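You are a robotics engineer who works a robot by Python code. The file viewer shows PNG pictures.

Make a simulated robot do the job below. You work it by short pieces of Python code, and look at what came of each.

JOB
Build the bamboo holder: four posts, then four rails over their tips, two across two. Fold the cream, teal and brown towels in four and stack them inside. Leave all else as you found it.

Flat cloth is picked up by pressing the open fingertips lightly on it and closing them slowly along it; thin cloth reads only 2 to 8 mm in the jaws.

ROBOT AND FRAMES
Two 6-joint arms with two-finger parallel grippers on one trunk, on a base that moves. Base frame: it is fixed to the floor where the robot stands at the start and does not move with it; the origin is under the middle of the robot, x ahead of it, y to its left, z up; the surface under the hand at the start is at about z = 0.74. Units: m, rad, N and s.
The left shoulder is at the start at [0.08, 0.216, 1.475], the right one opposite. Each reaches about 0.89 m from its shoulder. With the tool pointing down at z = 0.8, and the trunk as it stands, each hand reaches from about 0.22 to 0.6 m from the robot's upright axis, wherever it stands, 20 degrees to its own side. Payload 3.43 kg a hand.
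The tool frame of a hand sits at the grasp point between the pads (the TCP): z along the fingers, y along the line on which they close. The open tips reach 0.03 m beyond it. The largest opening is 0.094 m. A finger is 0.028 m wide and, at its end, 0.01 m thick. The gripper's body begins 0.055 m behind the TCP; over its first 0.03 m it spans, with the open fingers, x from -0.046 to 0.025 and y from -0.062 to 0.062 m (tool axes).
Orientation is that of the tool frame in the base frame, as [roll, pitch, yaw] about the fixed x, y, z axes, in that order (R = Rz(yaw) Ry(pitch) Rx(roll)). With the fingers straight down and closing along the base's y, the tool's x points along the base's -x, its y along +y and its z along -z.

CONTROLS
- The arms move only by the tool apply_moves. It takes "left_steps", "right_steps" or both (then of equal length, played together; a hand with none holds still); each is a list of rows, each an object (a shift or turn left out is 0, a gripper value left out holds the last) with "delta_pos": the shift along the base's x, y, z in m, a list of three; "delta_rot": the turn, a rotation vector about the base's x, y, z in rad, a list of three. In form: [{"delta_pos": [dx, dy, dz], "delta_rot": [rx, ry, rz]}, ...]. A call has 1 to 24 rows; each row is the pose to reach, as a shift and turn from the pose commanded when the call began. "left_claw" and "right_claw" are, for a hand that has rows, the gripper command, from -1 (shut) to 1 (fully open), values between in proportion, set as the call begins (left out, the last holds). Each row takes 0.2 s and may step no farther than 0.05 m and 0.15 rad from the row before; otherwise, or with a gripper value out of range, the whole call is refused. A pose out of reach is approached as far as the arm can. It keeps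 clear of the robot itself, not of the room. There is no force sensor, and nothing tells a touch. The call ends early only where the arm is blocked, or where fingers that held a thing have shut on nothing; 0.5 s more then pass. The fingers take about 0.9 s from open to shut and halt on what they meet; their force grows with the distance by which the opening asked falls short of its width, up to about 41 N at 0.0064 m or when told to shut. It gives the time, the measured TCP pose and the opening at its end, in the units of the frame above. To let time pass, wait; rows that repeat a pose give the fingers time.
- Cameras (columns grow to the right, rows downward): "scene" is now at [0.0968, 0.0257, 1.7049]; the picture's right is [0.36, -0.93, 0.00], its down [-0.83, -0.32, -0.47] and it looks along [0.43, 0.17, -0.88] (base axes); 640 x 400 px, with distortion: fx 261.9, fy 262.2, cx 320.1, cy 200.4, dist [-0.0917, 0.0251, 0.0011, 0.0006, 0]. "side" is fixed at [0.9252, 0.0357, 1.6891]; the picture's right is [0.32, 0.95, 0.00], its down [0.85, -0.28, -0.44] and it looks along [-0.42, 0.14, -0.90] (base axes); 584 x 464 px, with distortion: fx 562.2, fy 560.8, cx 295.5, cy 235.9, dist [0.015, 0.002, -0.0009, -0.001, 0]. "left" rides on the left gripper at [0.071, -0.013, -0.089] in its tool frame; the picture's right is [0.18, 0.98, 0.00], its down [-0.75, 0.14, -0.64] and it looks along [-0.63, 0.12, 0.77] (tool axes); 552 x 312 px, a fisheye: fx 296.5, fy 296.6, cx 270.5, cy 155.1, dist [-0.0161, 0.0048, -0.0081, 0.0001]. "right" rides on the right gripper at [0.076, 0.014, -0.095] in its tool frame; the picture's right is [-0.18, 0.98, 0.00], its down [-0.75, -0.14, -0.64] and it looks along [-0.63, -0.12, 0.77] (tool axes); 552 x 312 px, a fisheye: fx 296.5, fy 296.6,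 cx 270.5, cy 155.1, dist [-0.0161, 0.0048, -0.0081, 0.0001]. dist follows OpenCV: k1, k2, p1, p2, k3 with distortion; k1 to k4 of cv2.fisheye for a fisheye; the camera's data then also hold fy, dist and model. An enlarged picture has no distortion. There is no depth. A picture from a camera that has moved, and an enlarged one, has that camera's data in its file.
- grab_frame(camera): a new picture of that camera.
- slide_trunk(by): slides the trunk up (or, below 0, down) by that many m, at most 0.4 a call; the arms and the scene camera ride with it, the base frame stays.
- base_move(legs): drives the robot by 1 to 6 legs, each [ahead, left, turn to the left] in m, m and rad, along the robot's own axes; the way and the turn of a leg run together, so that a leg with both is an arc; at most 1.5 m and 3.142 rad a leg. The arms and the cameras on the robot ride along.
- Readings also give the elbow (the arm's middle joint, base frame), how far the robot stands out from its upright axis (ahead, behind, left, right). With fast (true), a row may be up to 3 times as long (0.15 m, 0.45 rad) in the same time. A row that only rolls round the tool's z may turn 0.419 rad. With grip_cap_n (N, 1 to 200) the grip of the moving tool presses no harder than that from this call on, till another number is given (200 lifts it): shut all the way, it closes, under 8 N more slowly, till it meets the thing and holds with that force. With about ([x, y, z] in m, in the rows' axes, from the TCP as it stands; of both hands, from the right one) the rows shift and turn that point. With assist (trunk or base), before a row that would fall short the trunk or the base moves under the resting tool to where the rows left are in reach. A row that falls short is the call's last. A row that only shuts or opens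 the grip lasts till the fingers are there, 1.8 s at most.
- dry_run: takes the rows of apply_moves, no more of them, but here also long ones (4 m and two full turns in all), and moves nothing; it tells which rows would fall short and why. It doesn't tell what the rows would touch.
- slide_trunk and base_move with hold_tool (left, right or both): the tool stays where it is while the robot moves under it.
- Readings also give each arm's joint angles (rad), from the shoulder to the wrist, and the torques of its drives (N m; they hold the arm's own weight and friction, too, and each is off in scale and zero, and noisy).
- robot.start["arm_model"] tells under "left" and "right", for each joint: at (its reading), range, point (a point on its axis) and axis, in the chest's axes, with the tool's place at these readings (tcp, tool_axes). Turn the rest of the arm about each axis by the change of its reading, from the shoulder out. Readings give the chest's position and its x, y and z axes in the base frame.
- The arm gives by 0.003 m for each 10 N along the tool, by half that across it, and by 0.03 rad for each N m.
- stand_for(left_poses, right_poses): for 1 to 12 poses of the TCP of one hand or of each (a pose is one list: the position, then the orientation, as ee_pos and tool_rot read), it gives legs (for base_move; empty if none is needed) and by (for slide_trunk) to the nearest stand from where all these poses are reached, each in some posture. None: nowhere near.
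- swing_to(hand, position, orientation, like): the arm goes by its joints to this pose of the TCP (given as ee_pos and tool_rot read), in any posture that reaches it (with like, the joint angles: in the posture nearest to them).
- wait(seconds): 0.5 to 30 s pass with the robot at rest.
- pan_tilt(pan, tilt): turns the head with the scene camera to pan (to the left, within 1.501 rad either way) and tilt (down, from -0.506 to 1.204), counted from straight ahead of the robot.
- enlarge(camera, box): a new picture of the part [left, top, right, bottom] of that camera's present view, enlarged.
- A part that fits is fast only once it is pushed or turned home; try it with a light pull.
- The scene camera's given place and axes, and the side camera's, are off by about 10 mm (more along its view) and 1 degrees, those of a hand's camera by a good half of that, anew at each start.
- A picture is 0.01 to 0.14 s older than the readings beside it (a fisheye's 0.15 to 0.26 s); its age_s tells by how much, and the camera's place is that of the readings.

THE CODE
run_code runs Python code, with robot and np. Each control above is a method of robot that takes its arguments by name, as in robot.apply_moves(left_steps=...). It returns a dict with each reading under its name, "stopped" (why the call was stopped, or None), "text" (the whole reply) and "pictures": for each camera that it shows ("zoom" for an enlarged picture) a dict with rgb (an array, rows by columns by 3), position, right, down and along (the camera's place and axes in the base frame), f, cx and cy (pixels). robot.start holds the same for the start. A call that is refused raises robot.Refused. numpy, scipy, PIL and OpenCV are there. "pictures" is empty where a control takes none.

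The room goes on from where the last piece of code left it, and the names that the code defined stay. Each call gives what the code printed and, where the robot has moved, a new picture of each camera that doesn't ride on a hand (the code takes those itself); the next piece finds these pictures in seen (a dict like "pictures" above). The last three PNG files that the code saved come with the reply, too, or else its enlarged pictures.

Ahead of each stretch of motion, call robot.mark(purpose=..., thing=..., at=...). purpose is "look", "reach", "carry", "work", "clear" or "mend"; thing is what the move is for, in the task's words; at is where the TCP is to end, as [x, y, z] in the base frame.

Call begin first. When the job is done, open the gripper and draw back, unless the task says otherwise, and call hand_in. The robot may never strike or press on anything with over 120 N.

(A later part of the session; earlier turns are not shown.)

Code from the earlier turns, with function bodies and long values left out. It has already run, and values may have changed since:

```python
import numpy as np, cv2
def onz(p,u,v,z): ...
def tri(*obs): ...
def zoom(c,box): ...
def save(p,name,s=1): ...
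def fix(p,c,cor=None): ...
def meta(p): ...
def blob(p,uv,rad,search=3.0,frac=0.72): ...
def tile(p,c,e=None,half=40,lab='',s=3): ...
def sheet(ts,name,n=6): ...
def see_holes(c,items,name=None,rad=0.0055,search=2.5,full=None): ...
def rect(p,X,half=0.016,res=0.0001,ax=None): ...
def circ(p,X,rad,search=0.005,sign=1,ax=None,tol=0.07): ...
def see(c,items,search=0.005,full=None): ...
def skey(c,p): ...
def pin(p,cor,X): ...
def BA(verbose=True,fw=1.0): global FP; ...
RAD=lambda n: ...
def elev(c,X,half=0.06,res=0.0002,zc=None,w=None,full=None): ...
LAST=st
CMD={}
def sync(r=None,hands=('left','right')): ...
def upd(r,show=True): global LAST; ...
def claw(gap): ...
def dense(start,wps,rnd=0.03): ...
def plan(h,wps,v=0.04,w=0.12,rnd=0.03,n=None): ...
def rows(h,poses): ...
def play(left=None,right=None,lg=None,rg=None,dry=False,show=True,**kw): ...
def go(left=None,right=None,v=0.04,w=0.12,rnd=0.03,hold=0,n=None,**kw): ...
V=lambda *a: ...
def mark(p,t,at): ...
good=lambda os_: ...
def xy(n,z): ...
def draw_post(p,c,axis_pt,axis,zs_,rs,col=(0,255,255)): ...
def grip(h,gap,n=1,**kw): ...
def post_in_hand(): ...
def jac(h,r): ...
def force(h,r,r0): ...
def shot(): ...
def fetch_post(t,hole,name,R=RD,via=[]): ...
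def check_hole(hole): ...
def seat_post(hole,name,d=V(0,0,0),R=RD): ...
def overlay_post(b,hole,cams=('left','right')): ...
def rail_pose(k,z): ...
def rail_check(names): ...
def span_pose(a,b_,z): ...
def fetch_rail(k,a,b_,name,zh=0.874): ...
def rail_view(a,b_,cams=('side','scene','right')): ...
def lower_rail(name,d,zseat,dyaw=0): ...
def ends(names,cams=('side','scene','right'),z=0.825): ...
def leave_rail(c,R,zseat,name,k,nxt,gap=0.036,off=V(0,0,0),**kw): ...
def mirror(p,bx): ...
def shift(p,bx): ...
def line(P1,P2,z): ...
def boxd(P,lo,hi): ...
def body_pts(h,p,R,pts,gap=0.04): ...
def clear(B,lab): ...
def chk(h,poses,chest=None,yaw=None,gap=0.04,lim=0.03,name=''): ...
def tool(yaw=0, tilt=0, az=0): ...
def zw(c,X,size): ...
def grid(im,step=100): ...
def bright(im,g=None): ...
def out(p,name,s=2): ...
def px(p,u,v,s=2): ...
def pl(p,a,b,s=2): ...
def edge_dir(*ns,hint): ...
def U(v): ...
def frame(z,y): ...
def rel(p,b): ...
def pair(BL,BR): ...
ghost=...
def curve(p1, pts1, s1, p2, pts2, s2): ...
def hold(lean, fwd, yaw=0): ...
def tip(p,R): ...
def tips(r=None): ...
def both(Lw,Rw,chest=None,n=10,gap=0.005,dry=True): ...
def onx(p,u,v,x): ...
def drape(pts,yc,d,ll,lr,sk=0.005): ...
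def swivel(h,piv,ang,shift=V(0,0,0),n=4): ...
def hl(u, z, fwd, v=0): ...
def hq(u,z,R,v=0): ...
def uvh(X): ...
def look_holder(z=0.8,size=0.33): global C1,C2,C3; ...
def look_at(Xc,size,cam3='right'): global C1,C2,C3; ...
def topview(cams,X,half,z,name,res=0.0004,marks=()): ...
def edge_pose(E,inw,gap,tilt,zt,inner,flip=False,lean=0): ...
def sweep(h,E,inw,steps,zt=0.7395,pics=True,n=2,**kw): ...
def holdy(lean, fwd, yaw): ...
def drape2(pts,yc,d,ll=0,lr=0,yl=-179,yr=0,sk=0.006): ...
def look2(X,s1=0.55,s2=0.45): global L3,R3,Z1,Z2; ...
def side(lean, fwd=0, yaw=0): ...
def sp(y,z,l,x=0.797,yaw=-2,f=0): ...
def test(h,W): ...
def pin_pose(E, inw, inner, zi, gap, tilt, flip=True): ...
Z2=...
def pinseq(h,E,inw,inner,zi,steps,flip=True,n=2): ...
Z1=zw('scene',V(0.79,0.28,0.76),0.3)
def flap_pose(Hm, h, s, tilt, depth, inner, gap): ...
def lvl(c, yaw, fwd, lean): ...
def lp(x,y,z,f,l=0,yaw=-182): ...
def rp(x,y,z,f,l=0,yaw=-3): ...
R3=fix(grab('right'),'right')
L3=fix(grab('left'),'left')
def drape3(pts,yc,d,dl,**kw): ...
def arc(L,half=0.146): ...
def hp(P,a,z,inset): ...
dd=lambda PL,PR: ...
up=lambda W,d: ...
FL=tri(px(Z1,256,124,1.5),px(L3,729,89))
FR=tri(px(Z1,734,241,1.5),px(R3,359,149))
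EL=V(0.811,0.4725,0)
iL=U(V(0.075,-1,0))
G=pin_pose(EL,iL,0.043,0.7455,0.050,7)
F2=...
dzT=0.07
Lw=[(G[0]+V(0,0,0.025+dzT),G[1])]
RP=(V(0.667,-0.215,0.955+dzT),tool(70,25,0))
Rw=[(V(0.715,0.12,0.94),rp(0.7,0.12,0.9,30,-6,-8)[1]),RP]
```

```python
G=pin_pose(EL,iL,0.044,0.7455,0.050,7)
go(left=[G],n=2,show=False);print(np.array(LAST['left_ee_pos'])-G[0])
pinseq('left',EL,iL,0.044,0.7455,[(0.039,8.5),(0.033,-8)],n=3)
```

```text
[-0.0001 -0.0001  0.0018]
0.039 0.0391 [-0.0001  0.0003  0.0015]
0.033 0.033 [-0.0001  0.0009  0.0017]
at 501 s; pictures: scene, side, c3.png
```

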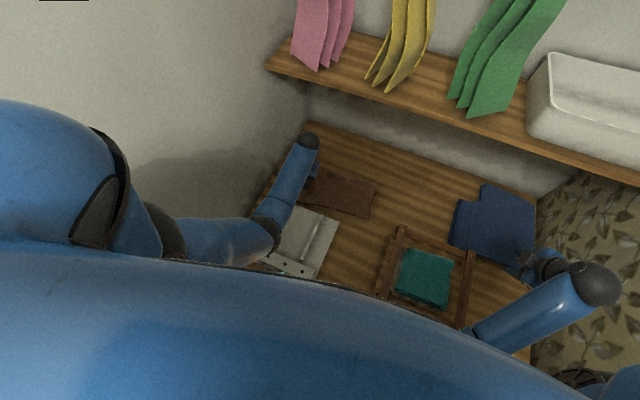

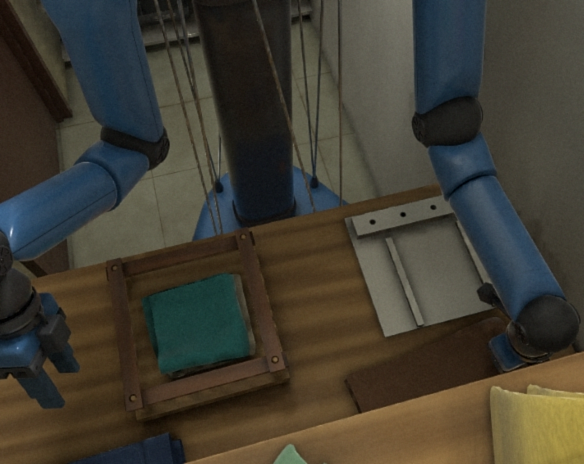

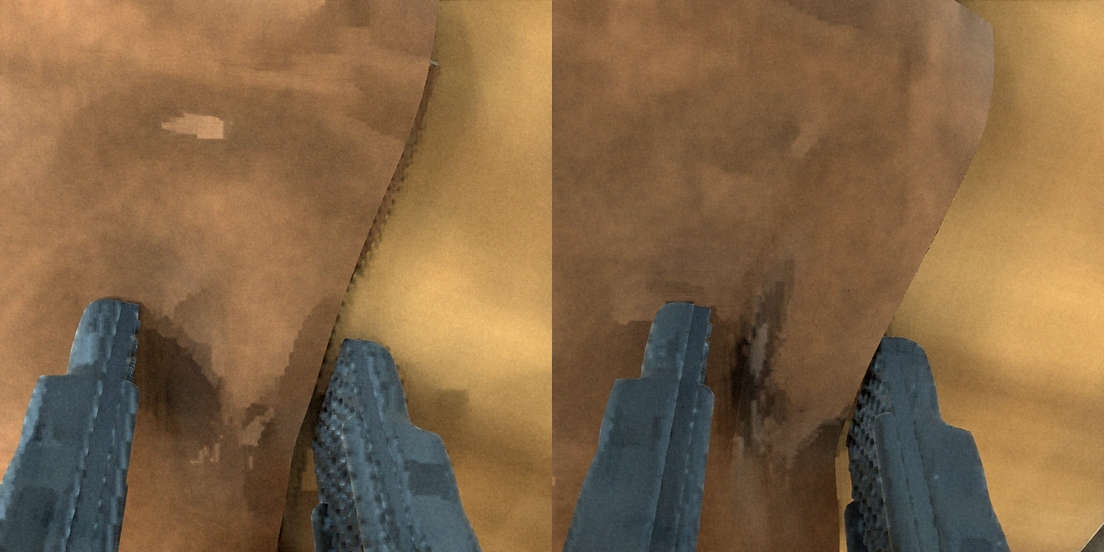

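```python
pinseq('left',EL,iL,0.044,0.7455,[(0.023,-1),(0,9)],n=3)
out(zw('scene',V(0.81,0.44,0.76),0.25),'c1.png',1.5)
```

```text
0.023 0.0228 [0.0001 0.0003 0.0013]
0 0.0095 [-0.0001  0.0006  0.0015]
at 503 s; pictures: scene, side, c3.png, c1.png
```

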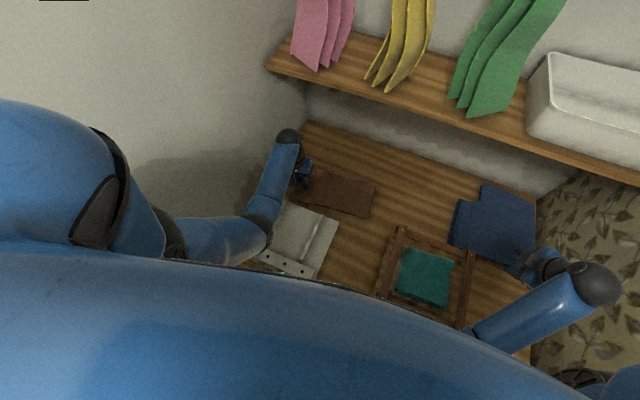

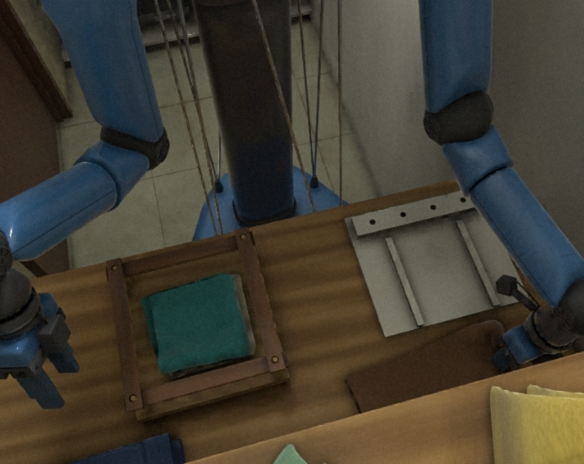

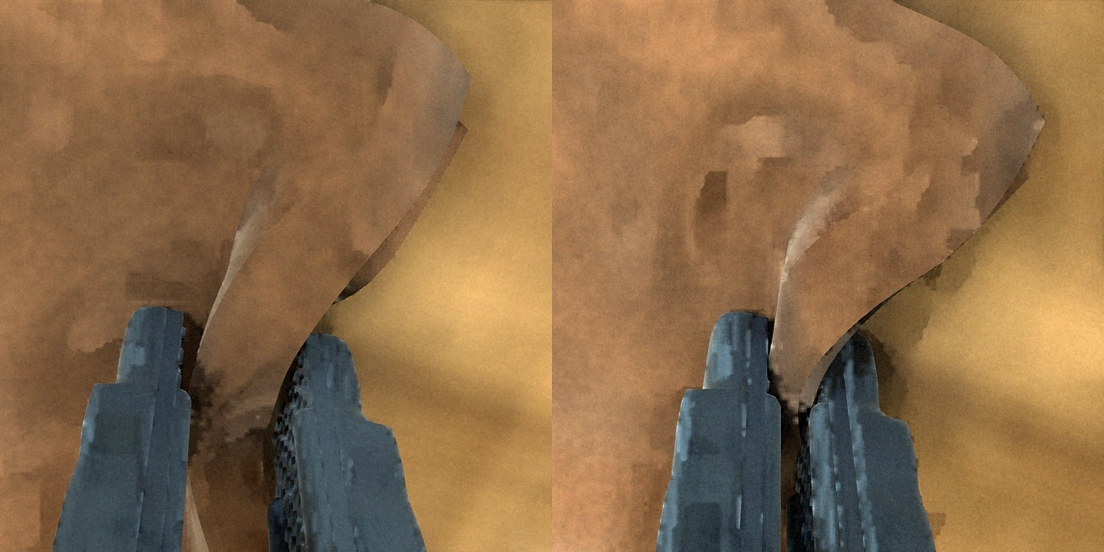

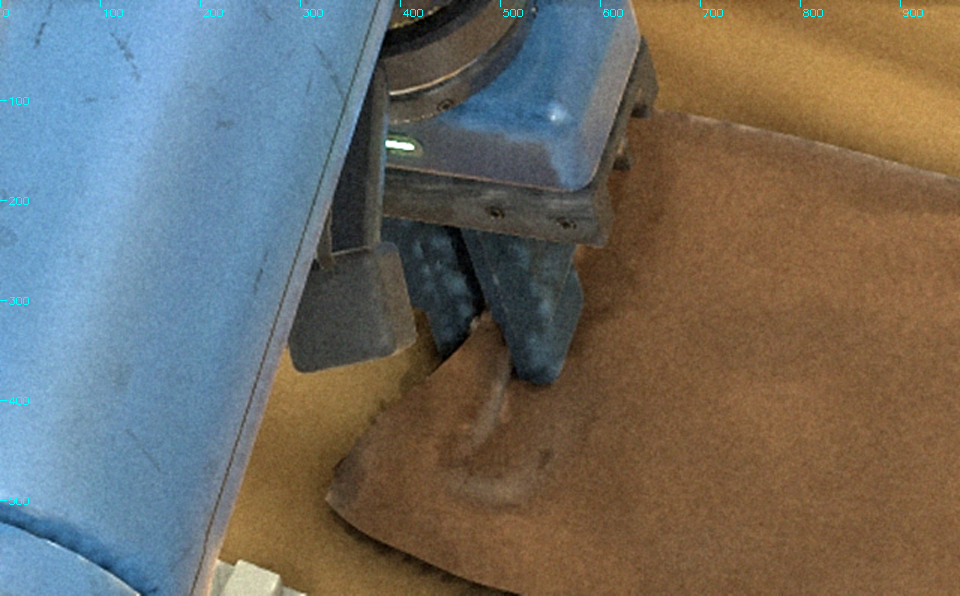

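```python
xa=lambda y:0.8143+(0.4345-y)*0.066
W=[sp(y,z,l,xa(y),4,f) for y,z,l,f in ((0.43,0.782,-6,1),(0.37,0.84,5,3),(0.31,0.854,14,4),(0.245,0.826,21,6),(0.214,0.798,24,7),(0.195,0.778,26,7))]
Wb=[sp(y,z,l,xa(y),4,f) for y,z,l,f in ((0.178,0.781,25,7),(0.152,0.79,23,7),(0.15,0.812,18,7),(0.225,0.845,3,5))]
chk('left',plan('left',W+Wb,n=24),gap=0.02)
if 'every row' in go(left=W+Wb,dry=True,v=0.02)['text']:
    mark('work','brown towel',W[-1][0])
    go(left=W,v=0.022,rnd=0.02)
look2(V(0.82,0.24,0.77),0.4,0.35)
```

```text
left ik err 0.000 q end [-0.4   0.43  0.    1.38 -0.09 -1.76  0.46] {'holder': (0.02, 'cam')}
every row is in reach
t=506.8 stopped: None
  left [0.8271 0.1813 0.8036] [ 2.688  0.127 -3.067] gap 0.0072
  right [ 0.6672 -0.215   0.9552] [-2.723  0.147 -1.889] gap 0.0447
{'left': array([0.8295, 0.1947, 0.7769]), 'right': array([ 0.68  , -0.215 ,  0.9281])}
at 507 s; pictures: scene, side, c1.png, c2.png, c3.png
```

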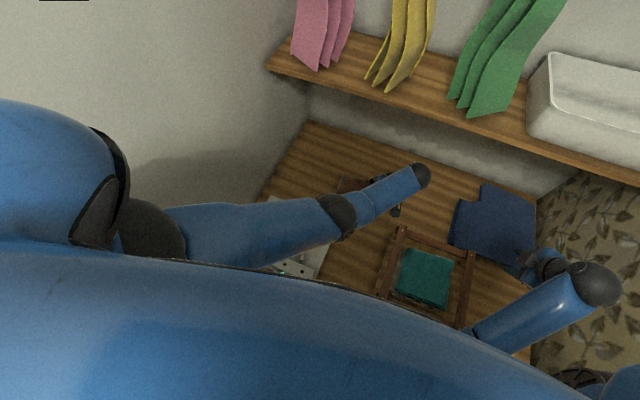

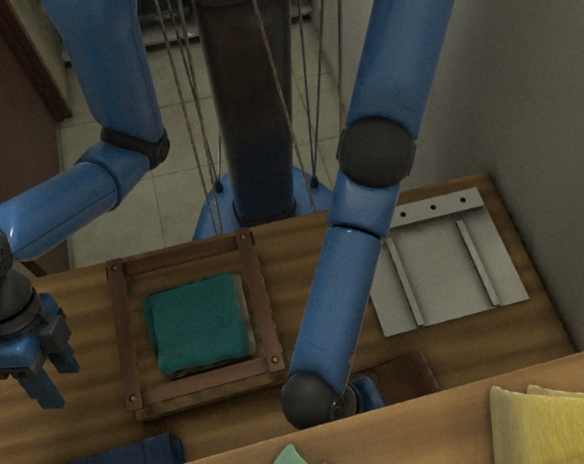

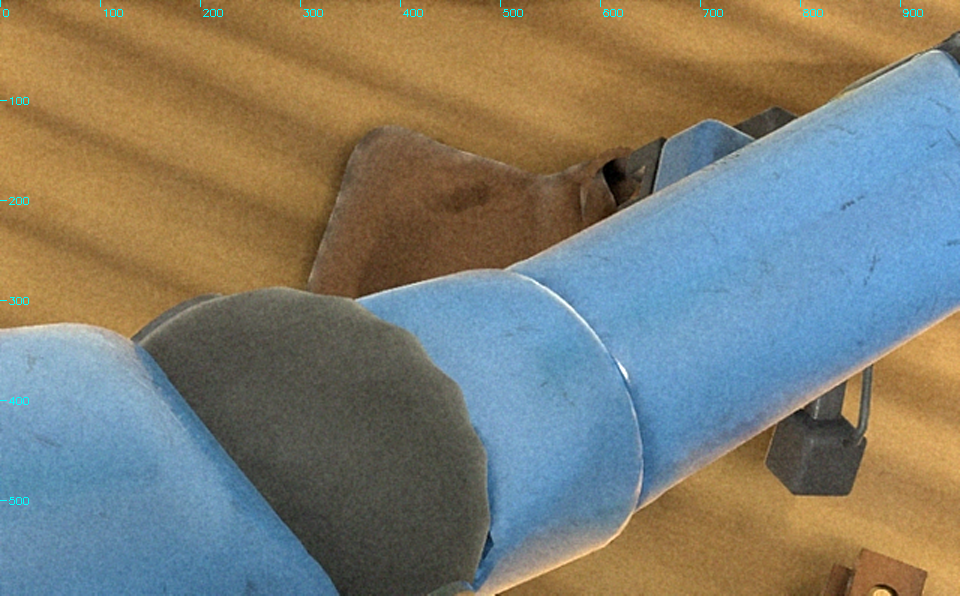

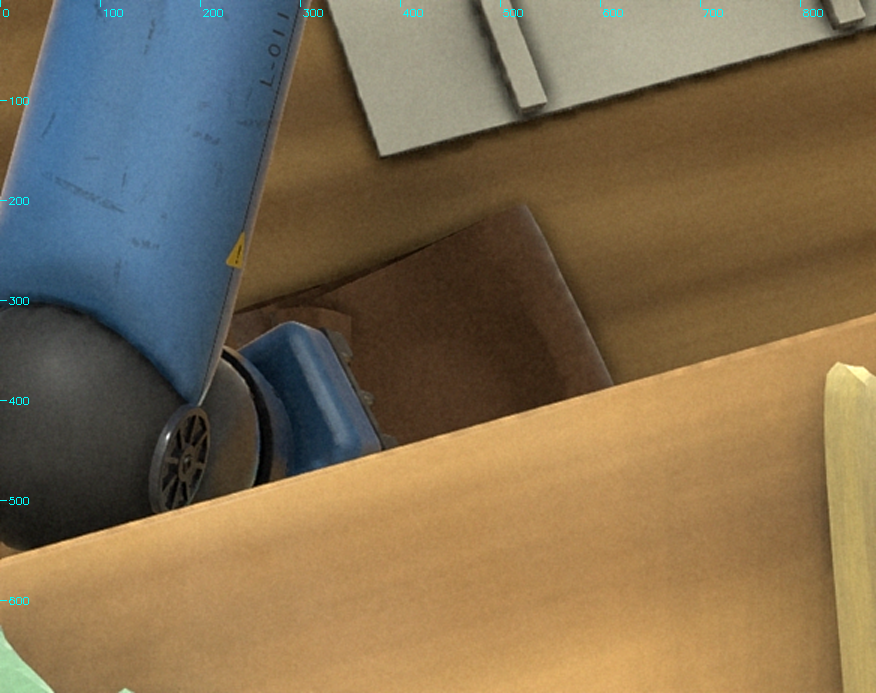

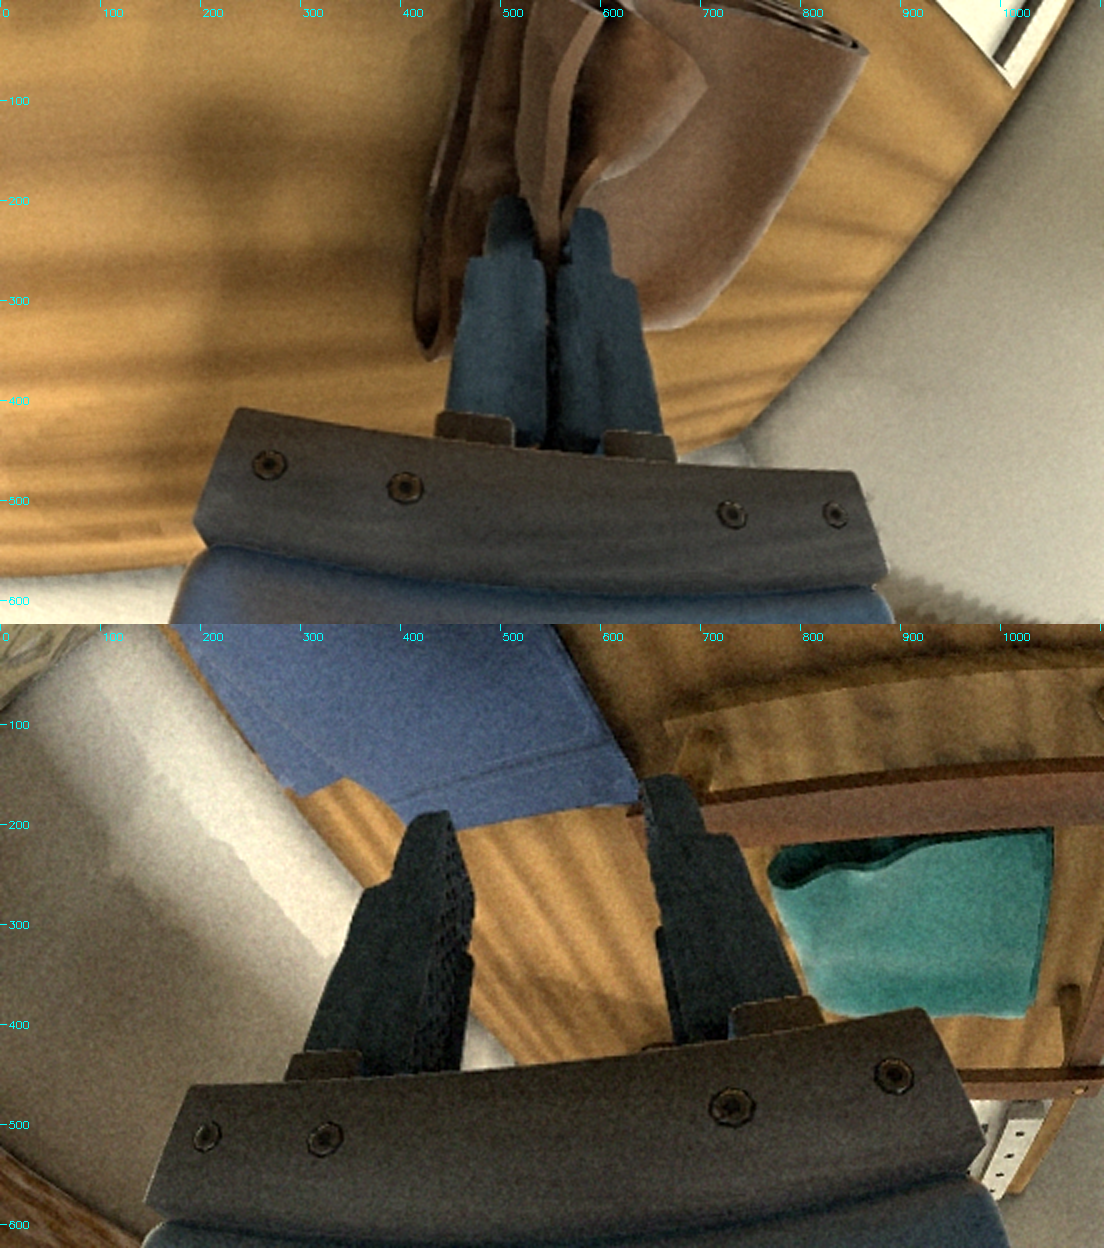

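```python
print('fold near',tri(px(Z2,527,205,1.5),px(L3,868,52)),'right end',onz(*px(L3,428,200),0.745),onz(*px(L3,428,358),0.755))
mark('clear','brown towel',Wb[-1][0])
play(left=[CMD['left']]*2,lg=0.032,show=False)
go(left=Wb,v=0.022,rnd=0.012)
look2(V(0.82,0.24,0.76),0.35,0.3)
```

```text
fold near (array([0.7536, 0.307 , 0.7625]), [0.0003, 0.0003]) right end [0.837 0.173 0.745] [0.9013 0.1816 0.755 ]
t=510.1 stopped: None
  left [0.8251 0.2228 0.8743] [ 3.086  0.086 -3.067] gap 0.0322
  right [ 0.6673 -0.2153  0.955 ] [-2.723  0.147 -1.889] gap 0.0447
{'left': array([0.8275, 0.2247, 0.8445]), 'right': array([ 0.6801, -0.2153,  0.9279])}
at 510 s; pictures: scene, side, c1.png, c2.png, c3.png
```

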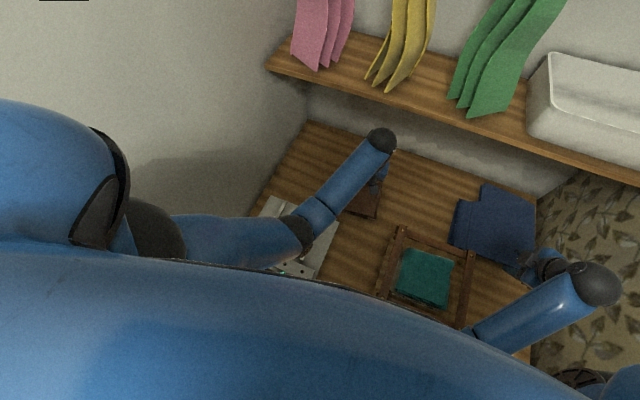

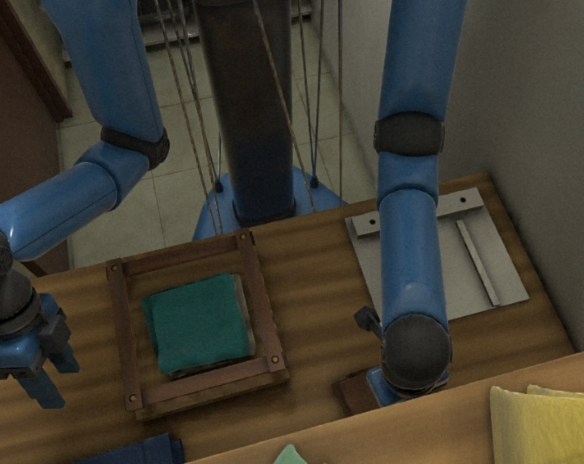

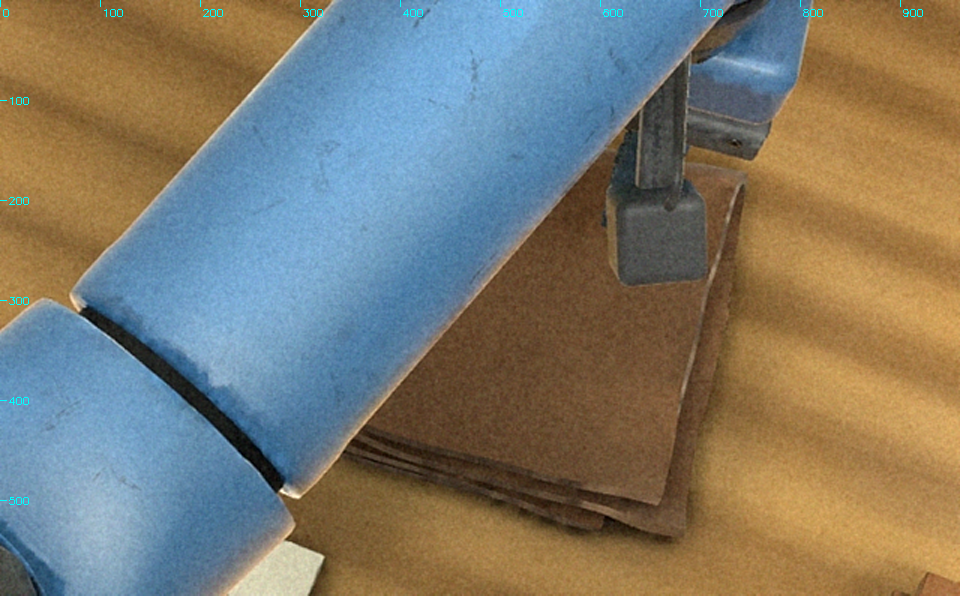

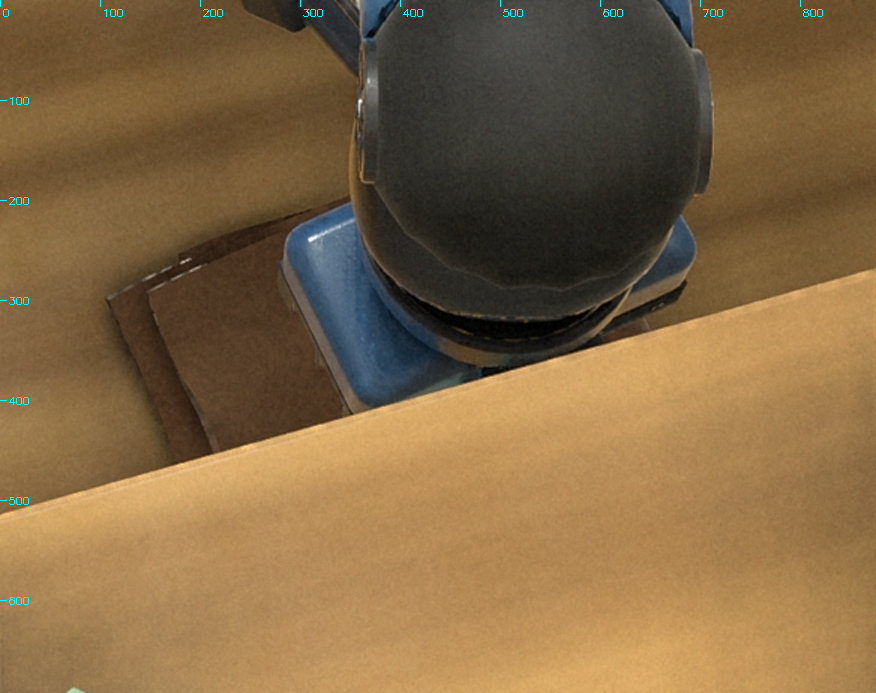

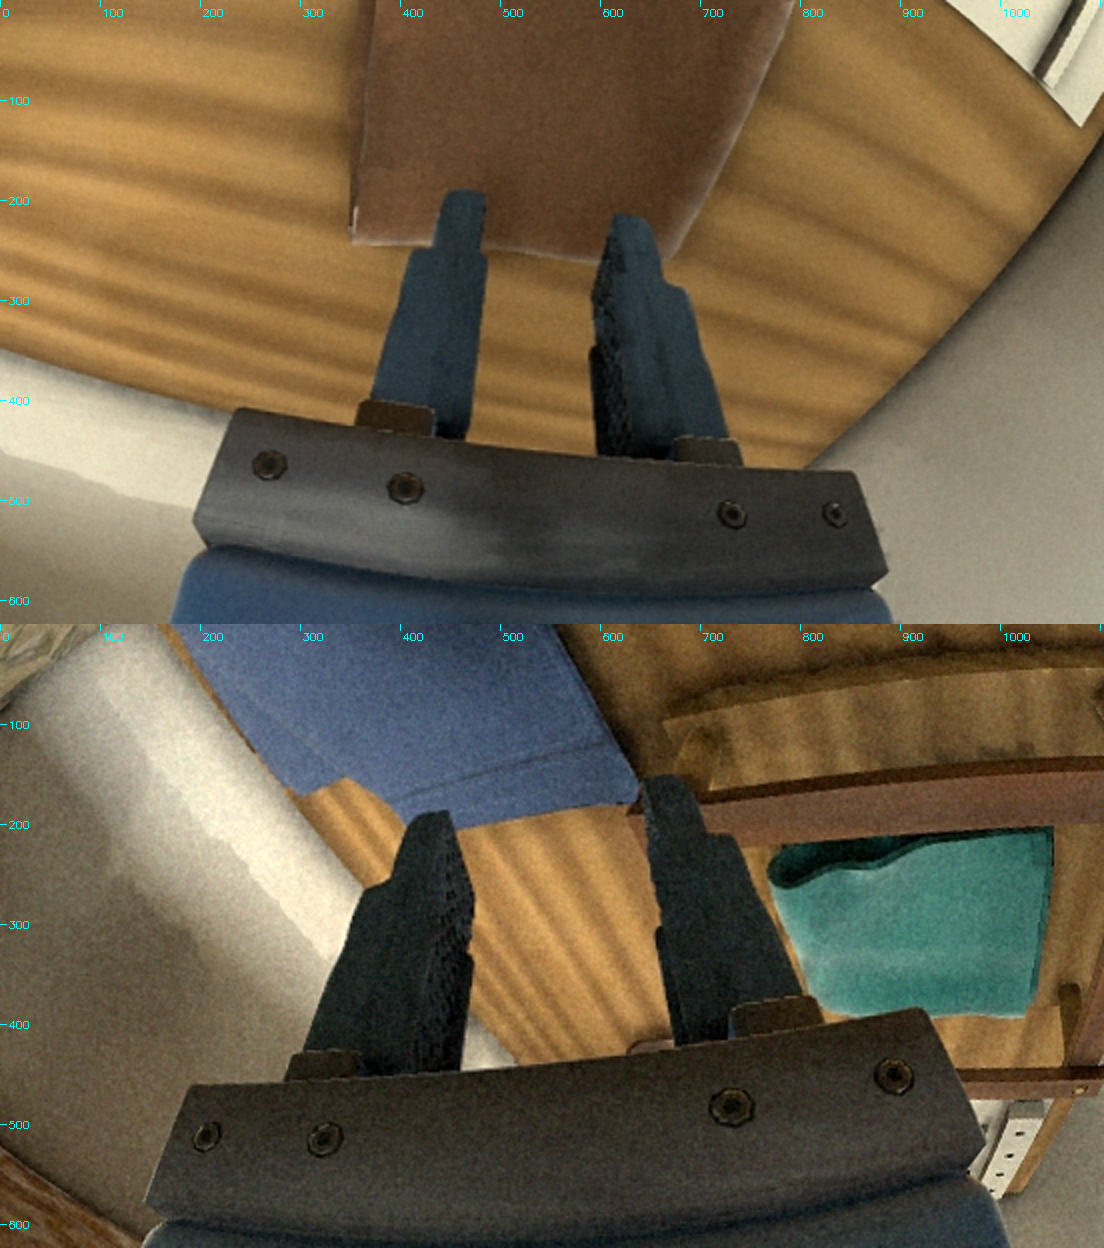

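```python
print('L2',tri(px(Z2,179,256,1.5),px(Z1,603,529,1.5)),'L3',tri(px(Z2,108,299,1.5),px(Z1,684,535,1.5)),'L4',tri(px(Z2,149,291,1.5),px(Z1,660,502,1.5)))
for uv in ((793,3),(765,65),(738,130),(708,200),(675,258)): print(uv,onz(*px(L3,*uv),0.752).round(4),onz(*px(L3,*uv),0.76).round(4))
print('far',onz(*px(L3,352,243),0.765),onz(*px(L3,570,260),0.765))
Zs=zw('scene',V(0.6,-0.03,0.81),0.32);Zd=zw('side',V(0.6,-0.03,0.81),0.28);Zr=fix(zoom('right',[370,80,540,250]),'right')
out(Zs,'c1.png',1.5);out(Zd,'c2.png',1.5);out(Zr,'c3.png',1.8)
```

```text
L2 (array([0.7554, 0.1745, 0.7488]), [0.0007, 0.0007]) L3 (array([0.7616, 0.147 , 0.7513]), [0.0006, 0.0006]) L4 (array([0.7654, 0.1591, 0.7629]), [0.0008, 0.0008])
(793, 3) [0.755 0.31  0.752] [0.7541 0.3056 0.76  ]
(765, 65) [0.7842 0.3102 0.752 ] [0.7823 0.3059 0.76  ]
(738, 130) [0.816  0.3121 0.752 ] [0.8129 0.3077 0.76  ]
(708, 200) [0.8538 0.3145 0.752 ] [0.8492 0.31   0.76  ]
(675, 258) [0.8902 0.3132 0.752 ] [0.8843 0.3088 0.76  ]
far [0.9046 0.1613 0.765 ] [0.8933 0.259  0.765 ]
at 510 s; pictures: c1.png, c2.png, c3.png
```

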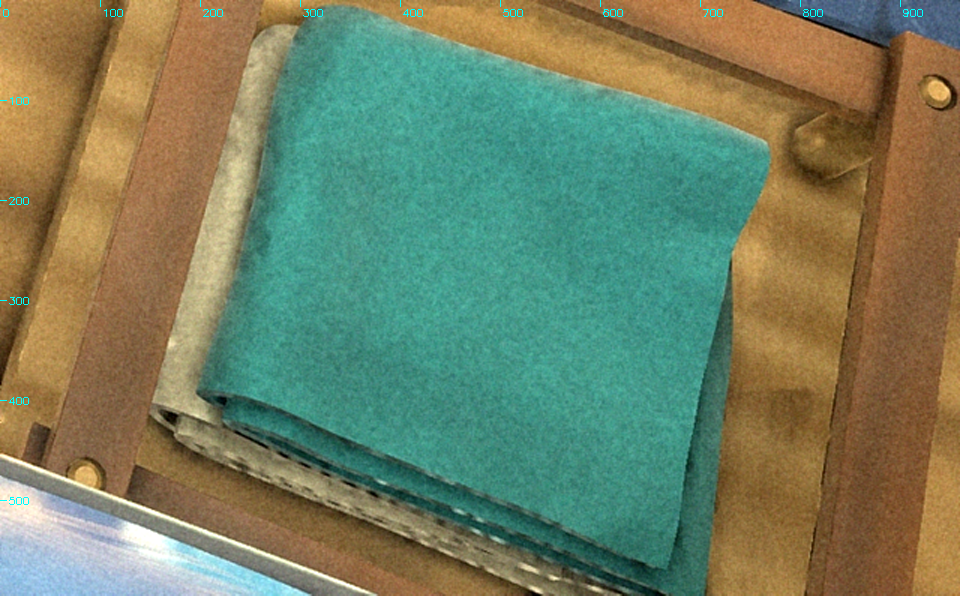

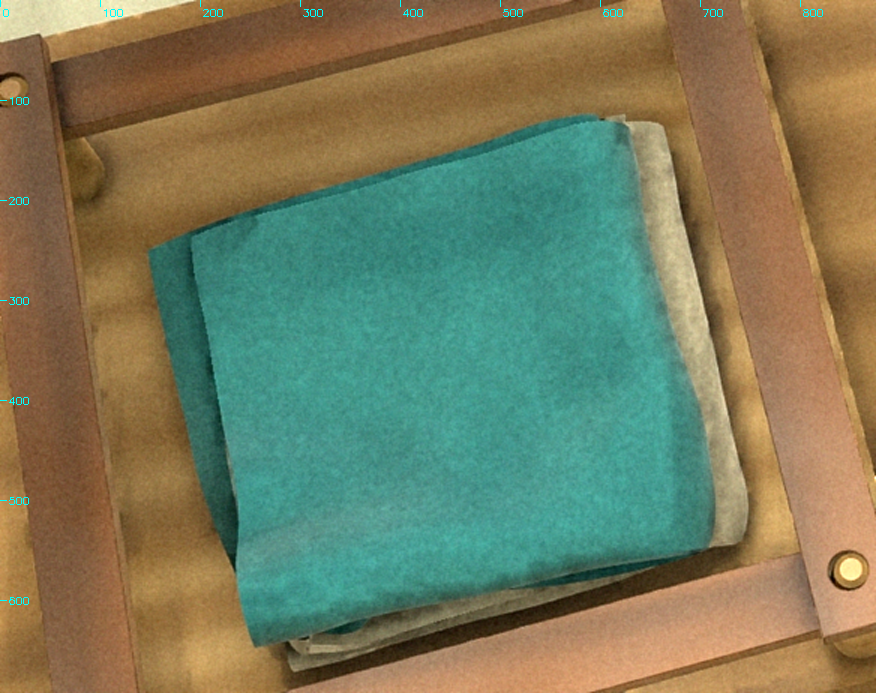

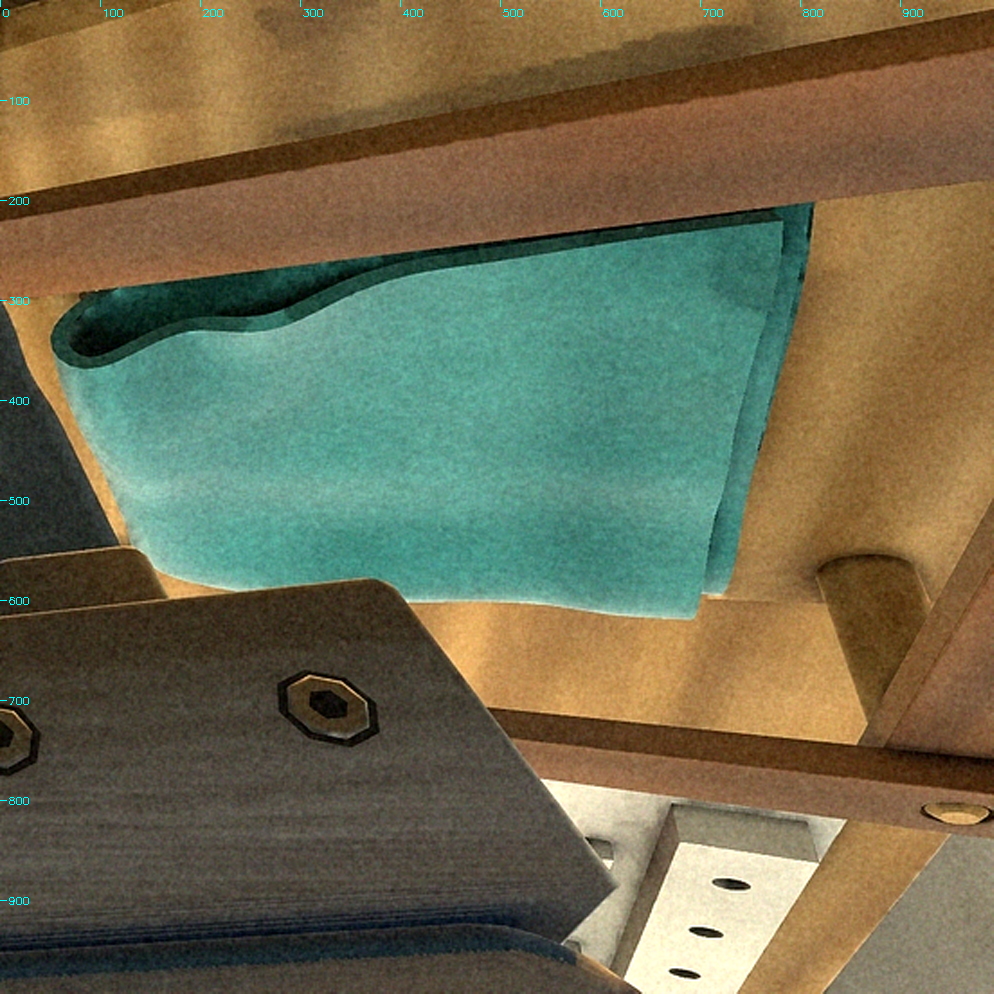

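```python
ES=V(0.8215,0.312,0);iS=U(V(0.06,-1,0))
GS=pin_pose(ES,iS,0.043,0.7545,0.050,13)
W=[(GS[0]+V(0,0,0.035),GS[1]),GS]
chk('left',plan('left',W,n=8),gap=0.05)
if 'every row' in go(left=W,dry=True)['text']:
    mark('reach','brown towel',GS[0])
    go(left=W,v=0.025,rnd=0.02,lg=0.050,show=False);print(np.array(LAST['left_ee_pos'])-GS[0])
    im0=bright(zoom('left',[190,0,380,190])['rgb'])
    pinseq('left',ES,iS,0.043,0.7545,[(0.039,14),(0.034,-3)],n=3)
    save(im0,'c2.png')
```

```text
left ik err 0.000 q end [-0.12  0.35  0.    1.19  0.22 -1.5   0.18] {'table': (0.02, 'finger')}
every row is in reach
[-0.     -0.0001 -0.0002]
0.039 0.0391 [-0.0002  0.0014  0.0001]
0.034 0.0341 [-0.0003  0.0003  0.0003]
at 514 s; pictures: scene, side, c3.png, c2.png
```

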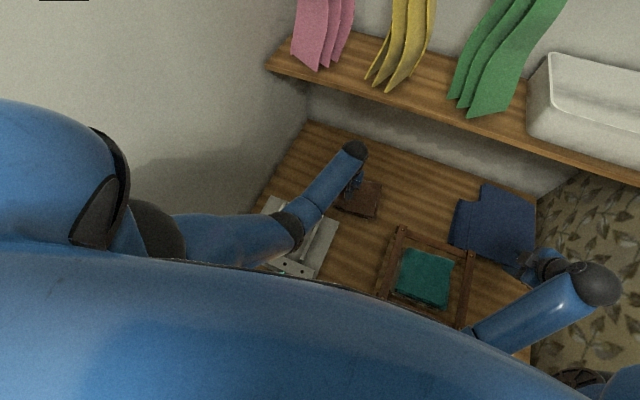

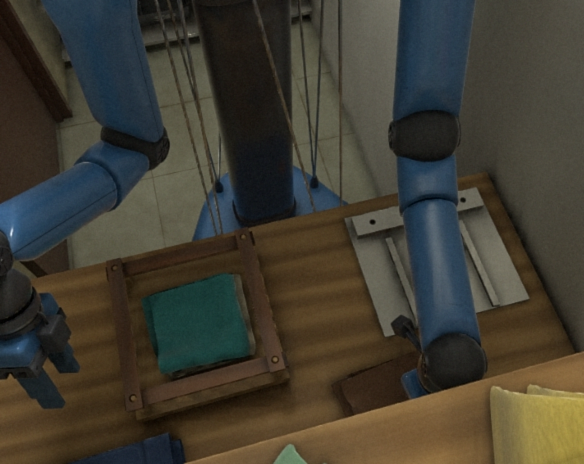

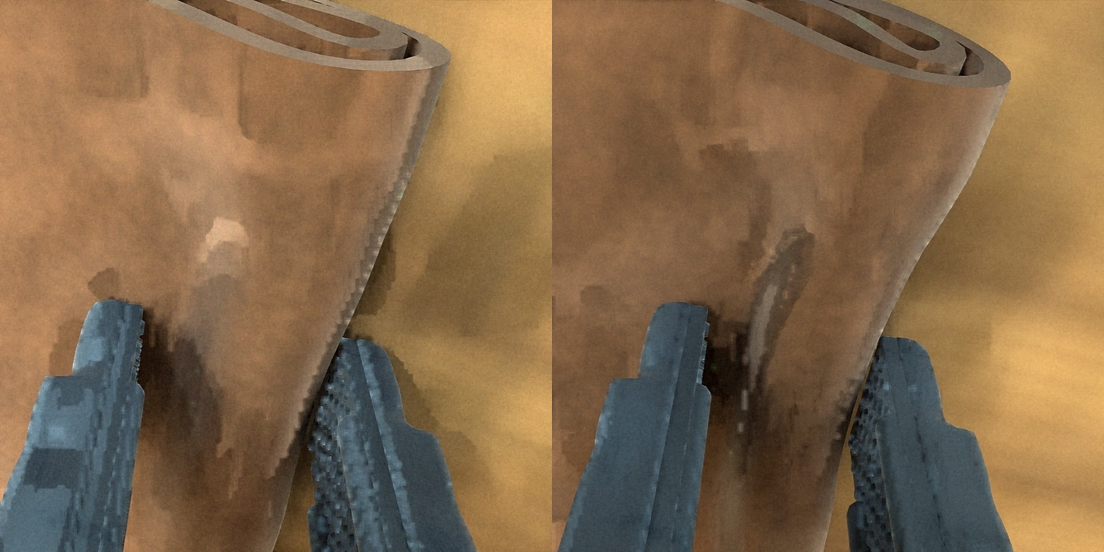

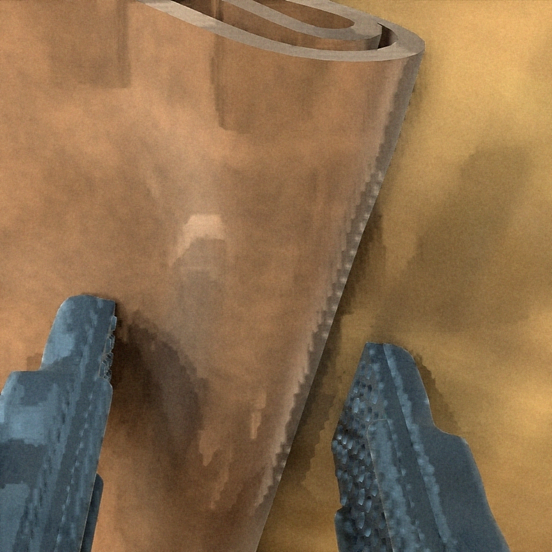

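```python
pinseq('left',ES,iS,0.043,0.7545,[(0.025,3),(0,12)],n=3)
Wp=[sp(0.255,0.81,-20,0.819,2),sp(0.222,0.885,-30,0.80,1,4)]
Wc=[sp(0.14,1.005,-33,0.72,-1,5),sp(-0.01,1.01,-34,0.612,-3,5),sp(-0.06,0.995,-34,0.604,-3,5)]
Wd=[sp(-0.085,0.965,-35,0.604,-3,5),sp(-0.09,0.945,-35,0.604,-3,5),sp(-0.06,0.933,-33,0.604,-3,5),sp(-0.03,0.9,-27,0.605,-3,4),sp(-0.008,0.865,-18,0.606,-3,3),sp(0.004,0.838,-8,0.607,-3,2)]
test('left',Wp+Wc+Wd)
pair(chk('left',plan('left',Wp+Wc+Wd,n=30),gap=0.012),chk('right',[CMD['right']]*30,gap=0.045))
```

```text
0.025 0.024 [-0.0002  0.0003  0.0004]
0 0.0125 [0.0001 0.0006 0.0013]
left every row is in reach
 left ik err 0.000 q end [-0.96  0.28  0.    1.59  0.06 -1.74  0.93] {}
 right ik err 0.000 q end [ 0.68 -0.03  0.    2.22  0.28 -1.83 -1.78] {}
  arms apart 0.036 at 22
at 516 s; pictures: scene, side, c3.png
```

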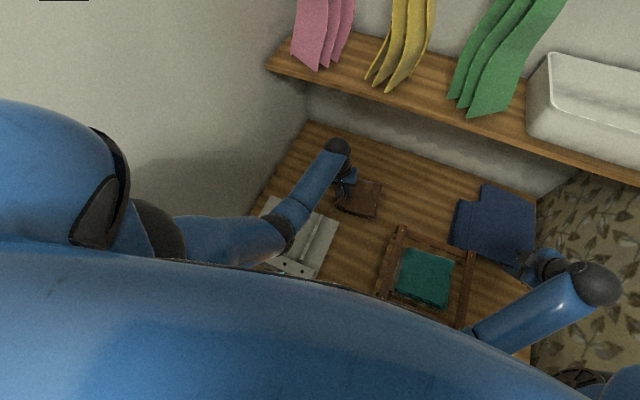

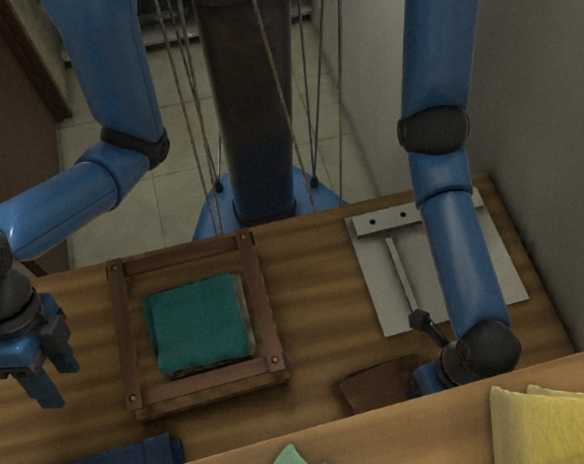

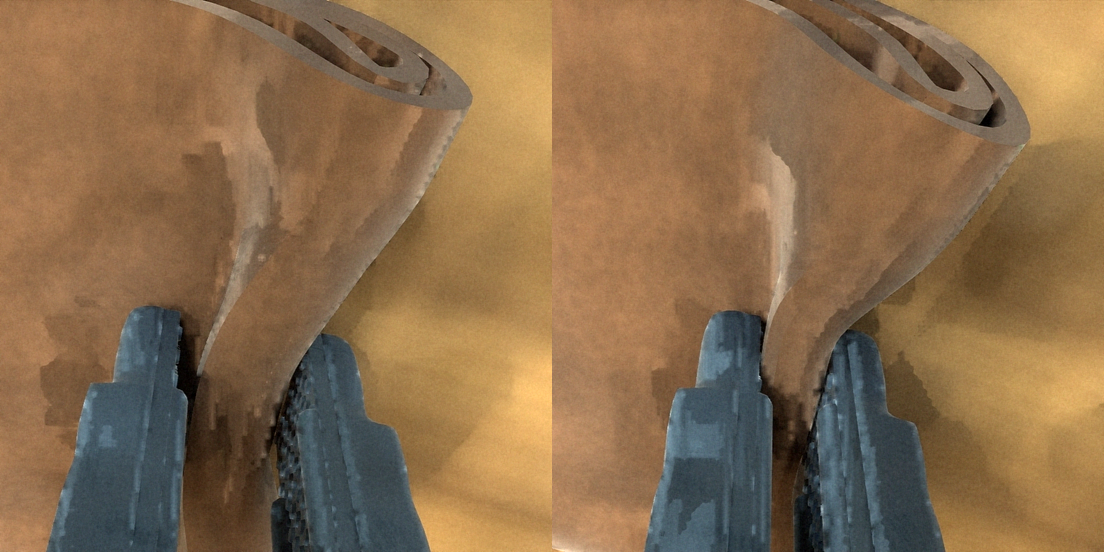

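```python
mark('carry','brown towel',Wd[-1][0])
go(left=Wp+Wc,v=0.03,w=0.11,rnd=0.03)
look2(V(0.60,-0.04,0.86),0.45,0.4)
```

```text
t=520.4 stopped: None
  left [ 0.6025 -0.043   1.0197] [-2.548  0.082  3.093] gap 0.011
  right [ 0.6672 -0.2151  0.9552] [-2.723  0.147 -1.888] gap 0.0447
{'left': array([ 0.6037, -0.0599,  0.9949]), 'right': array([ 0.68  , -0.2151,  0.9281])}
at 522 s; pictures: scene, side, c1.png, c2.png, c3.png
```

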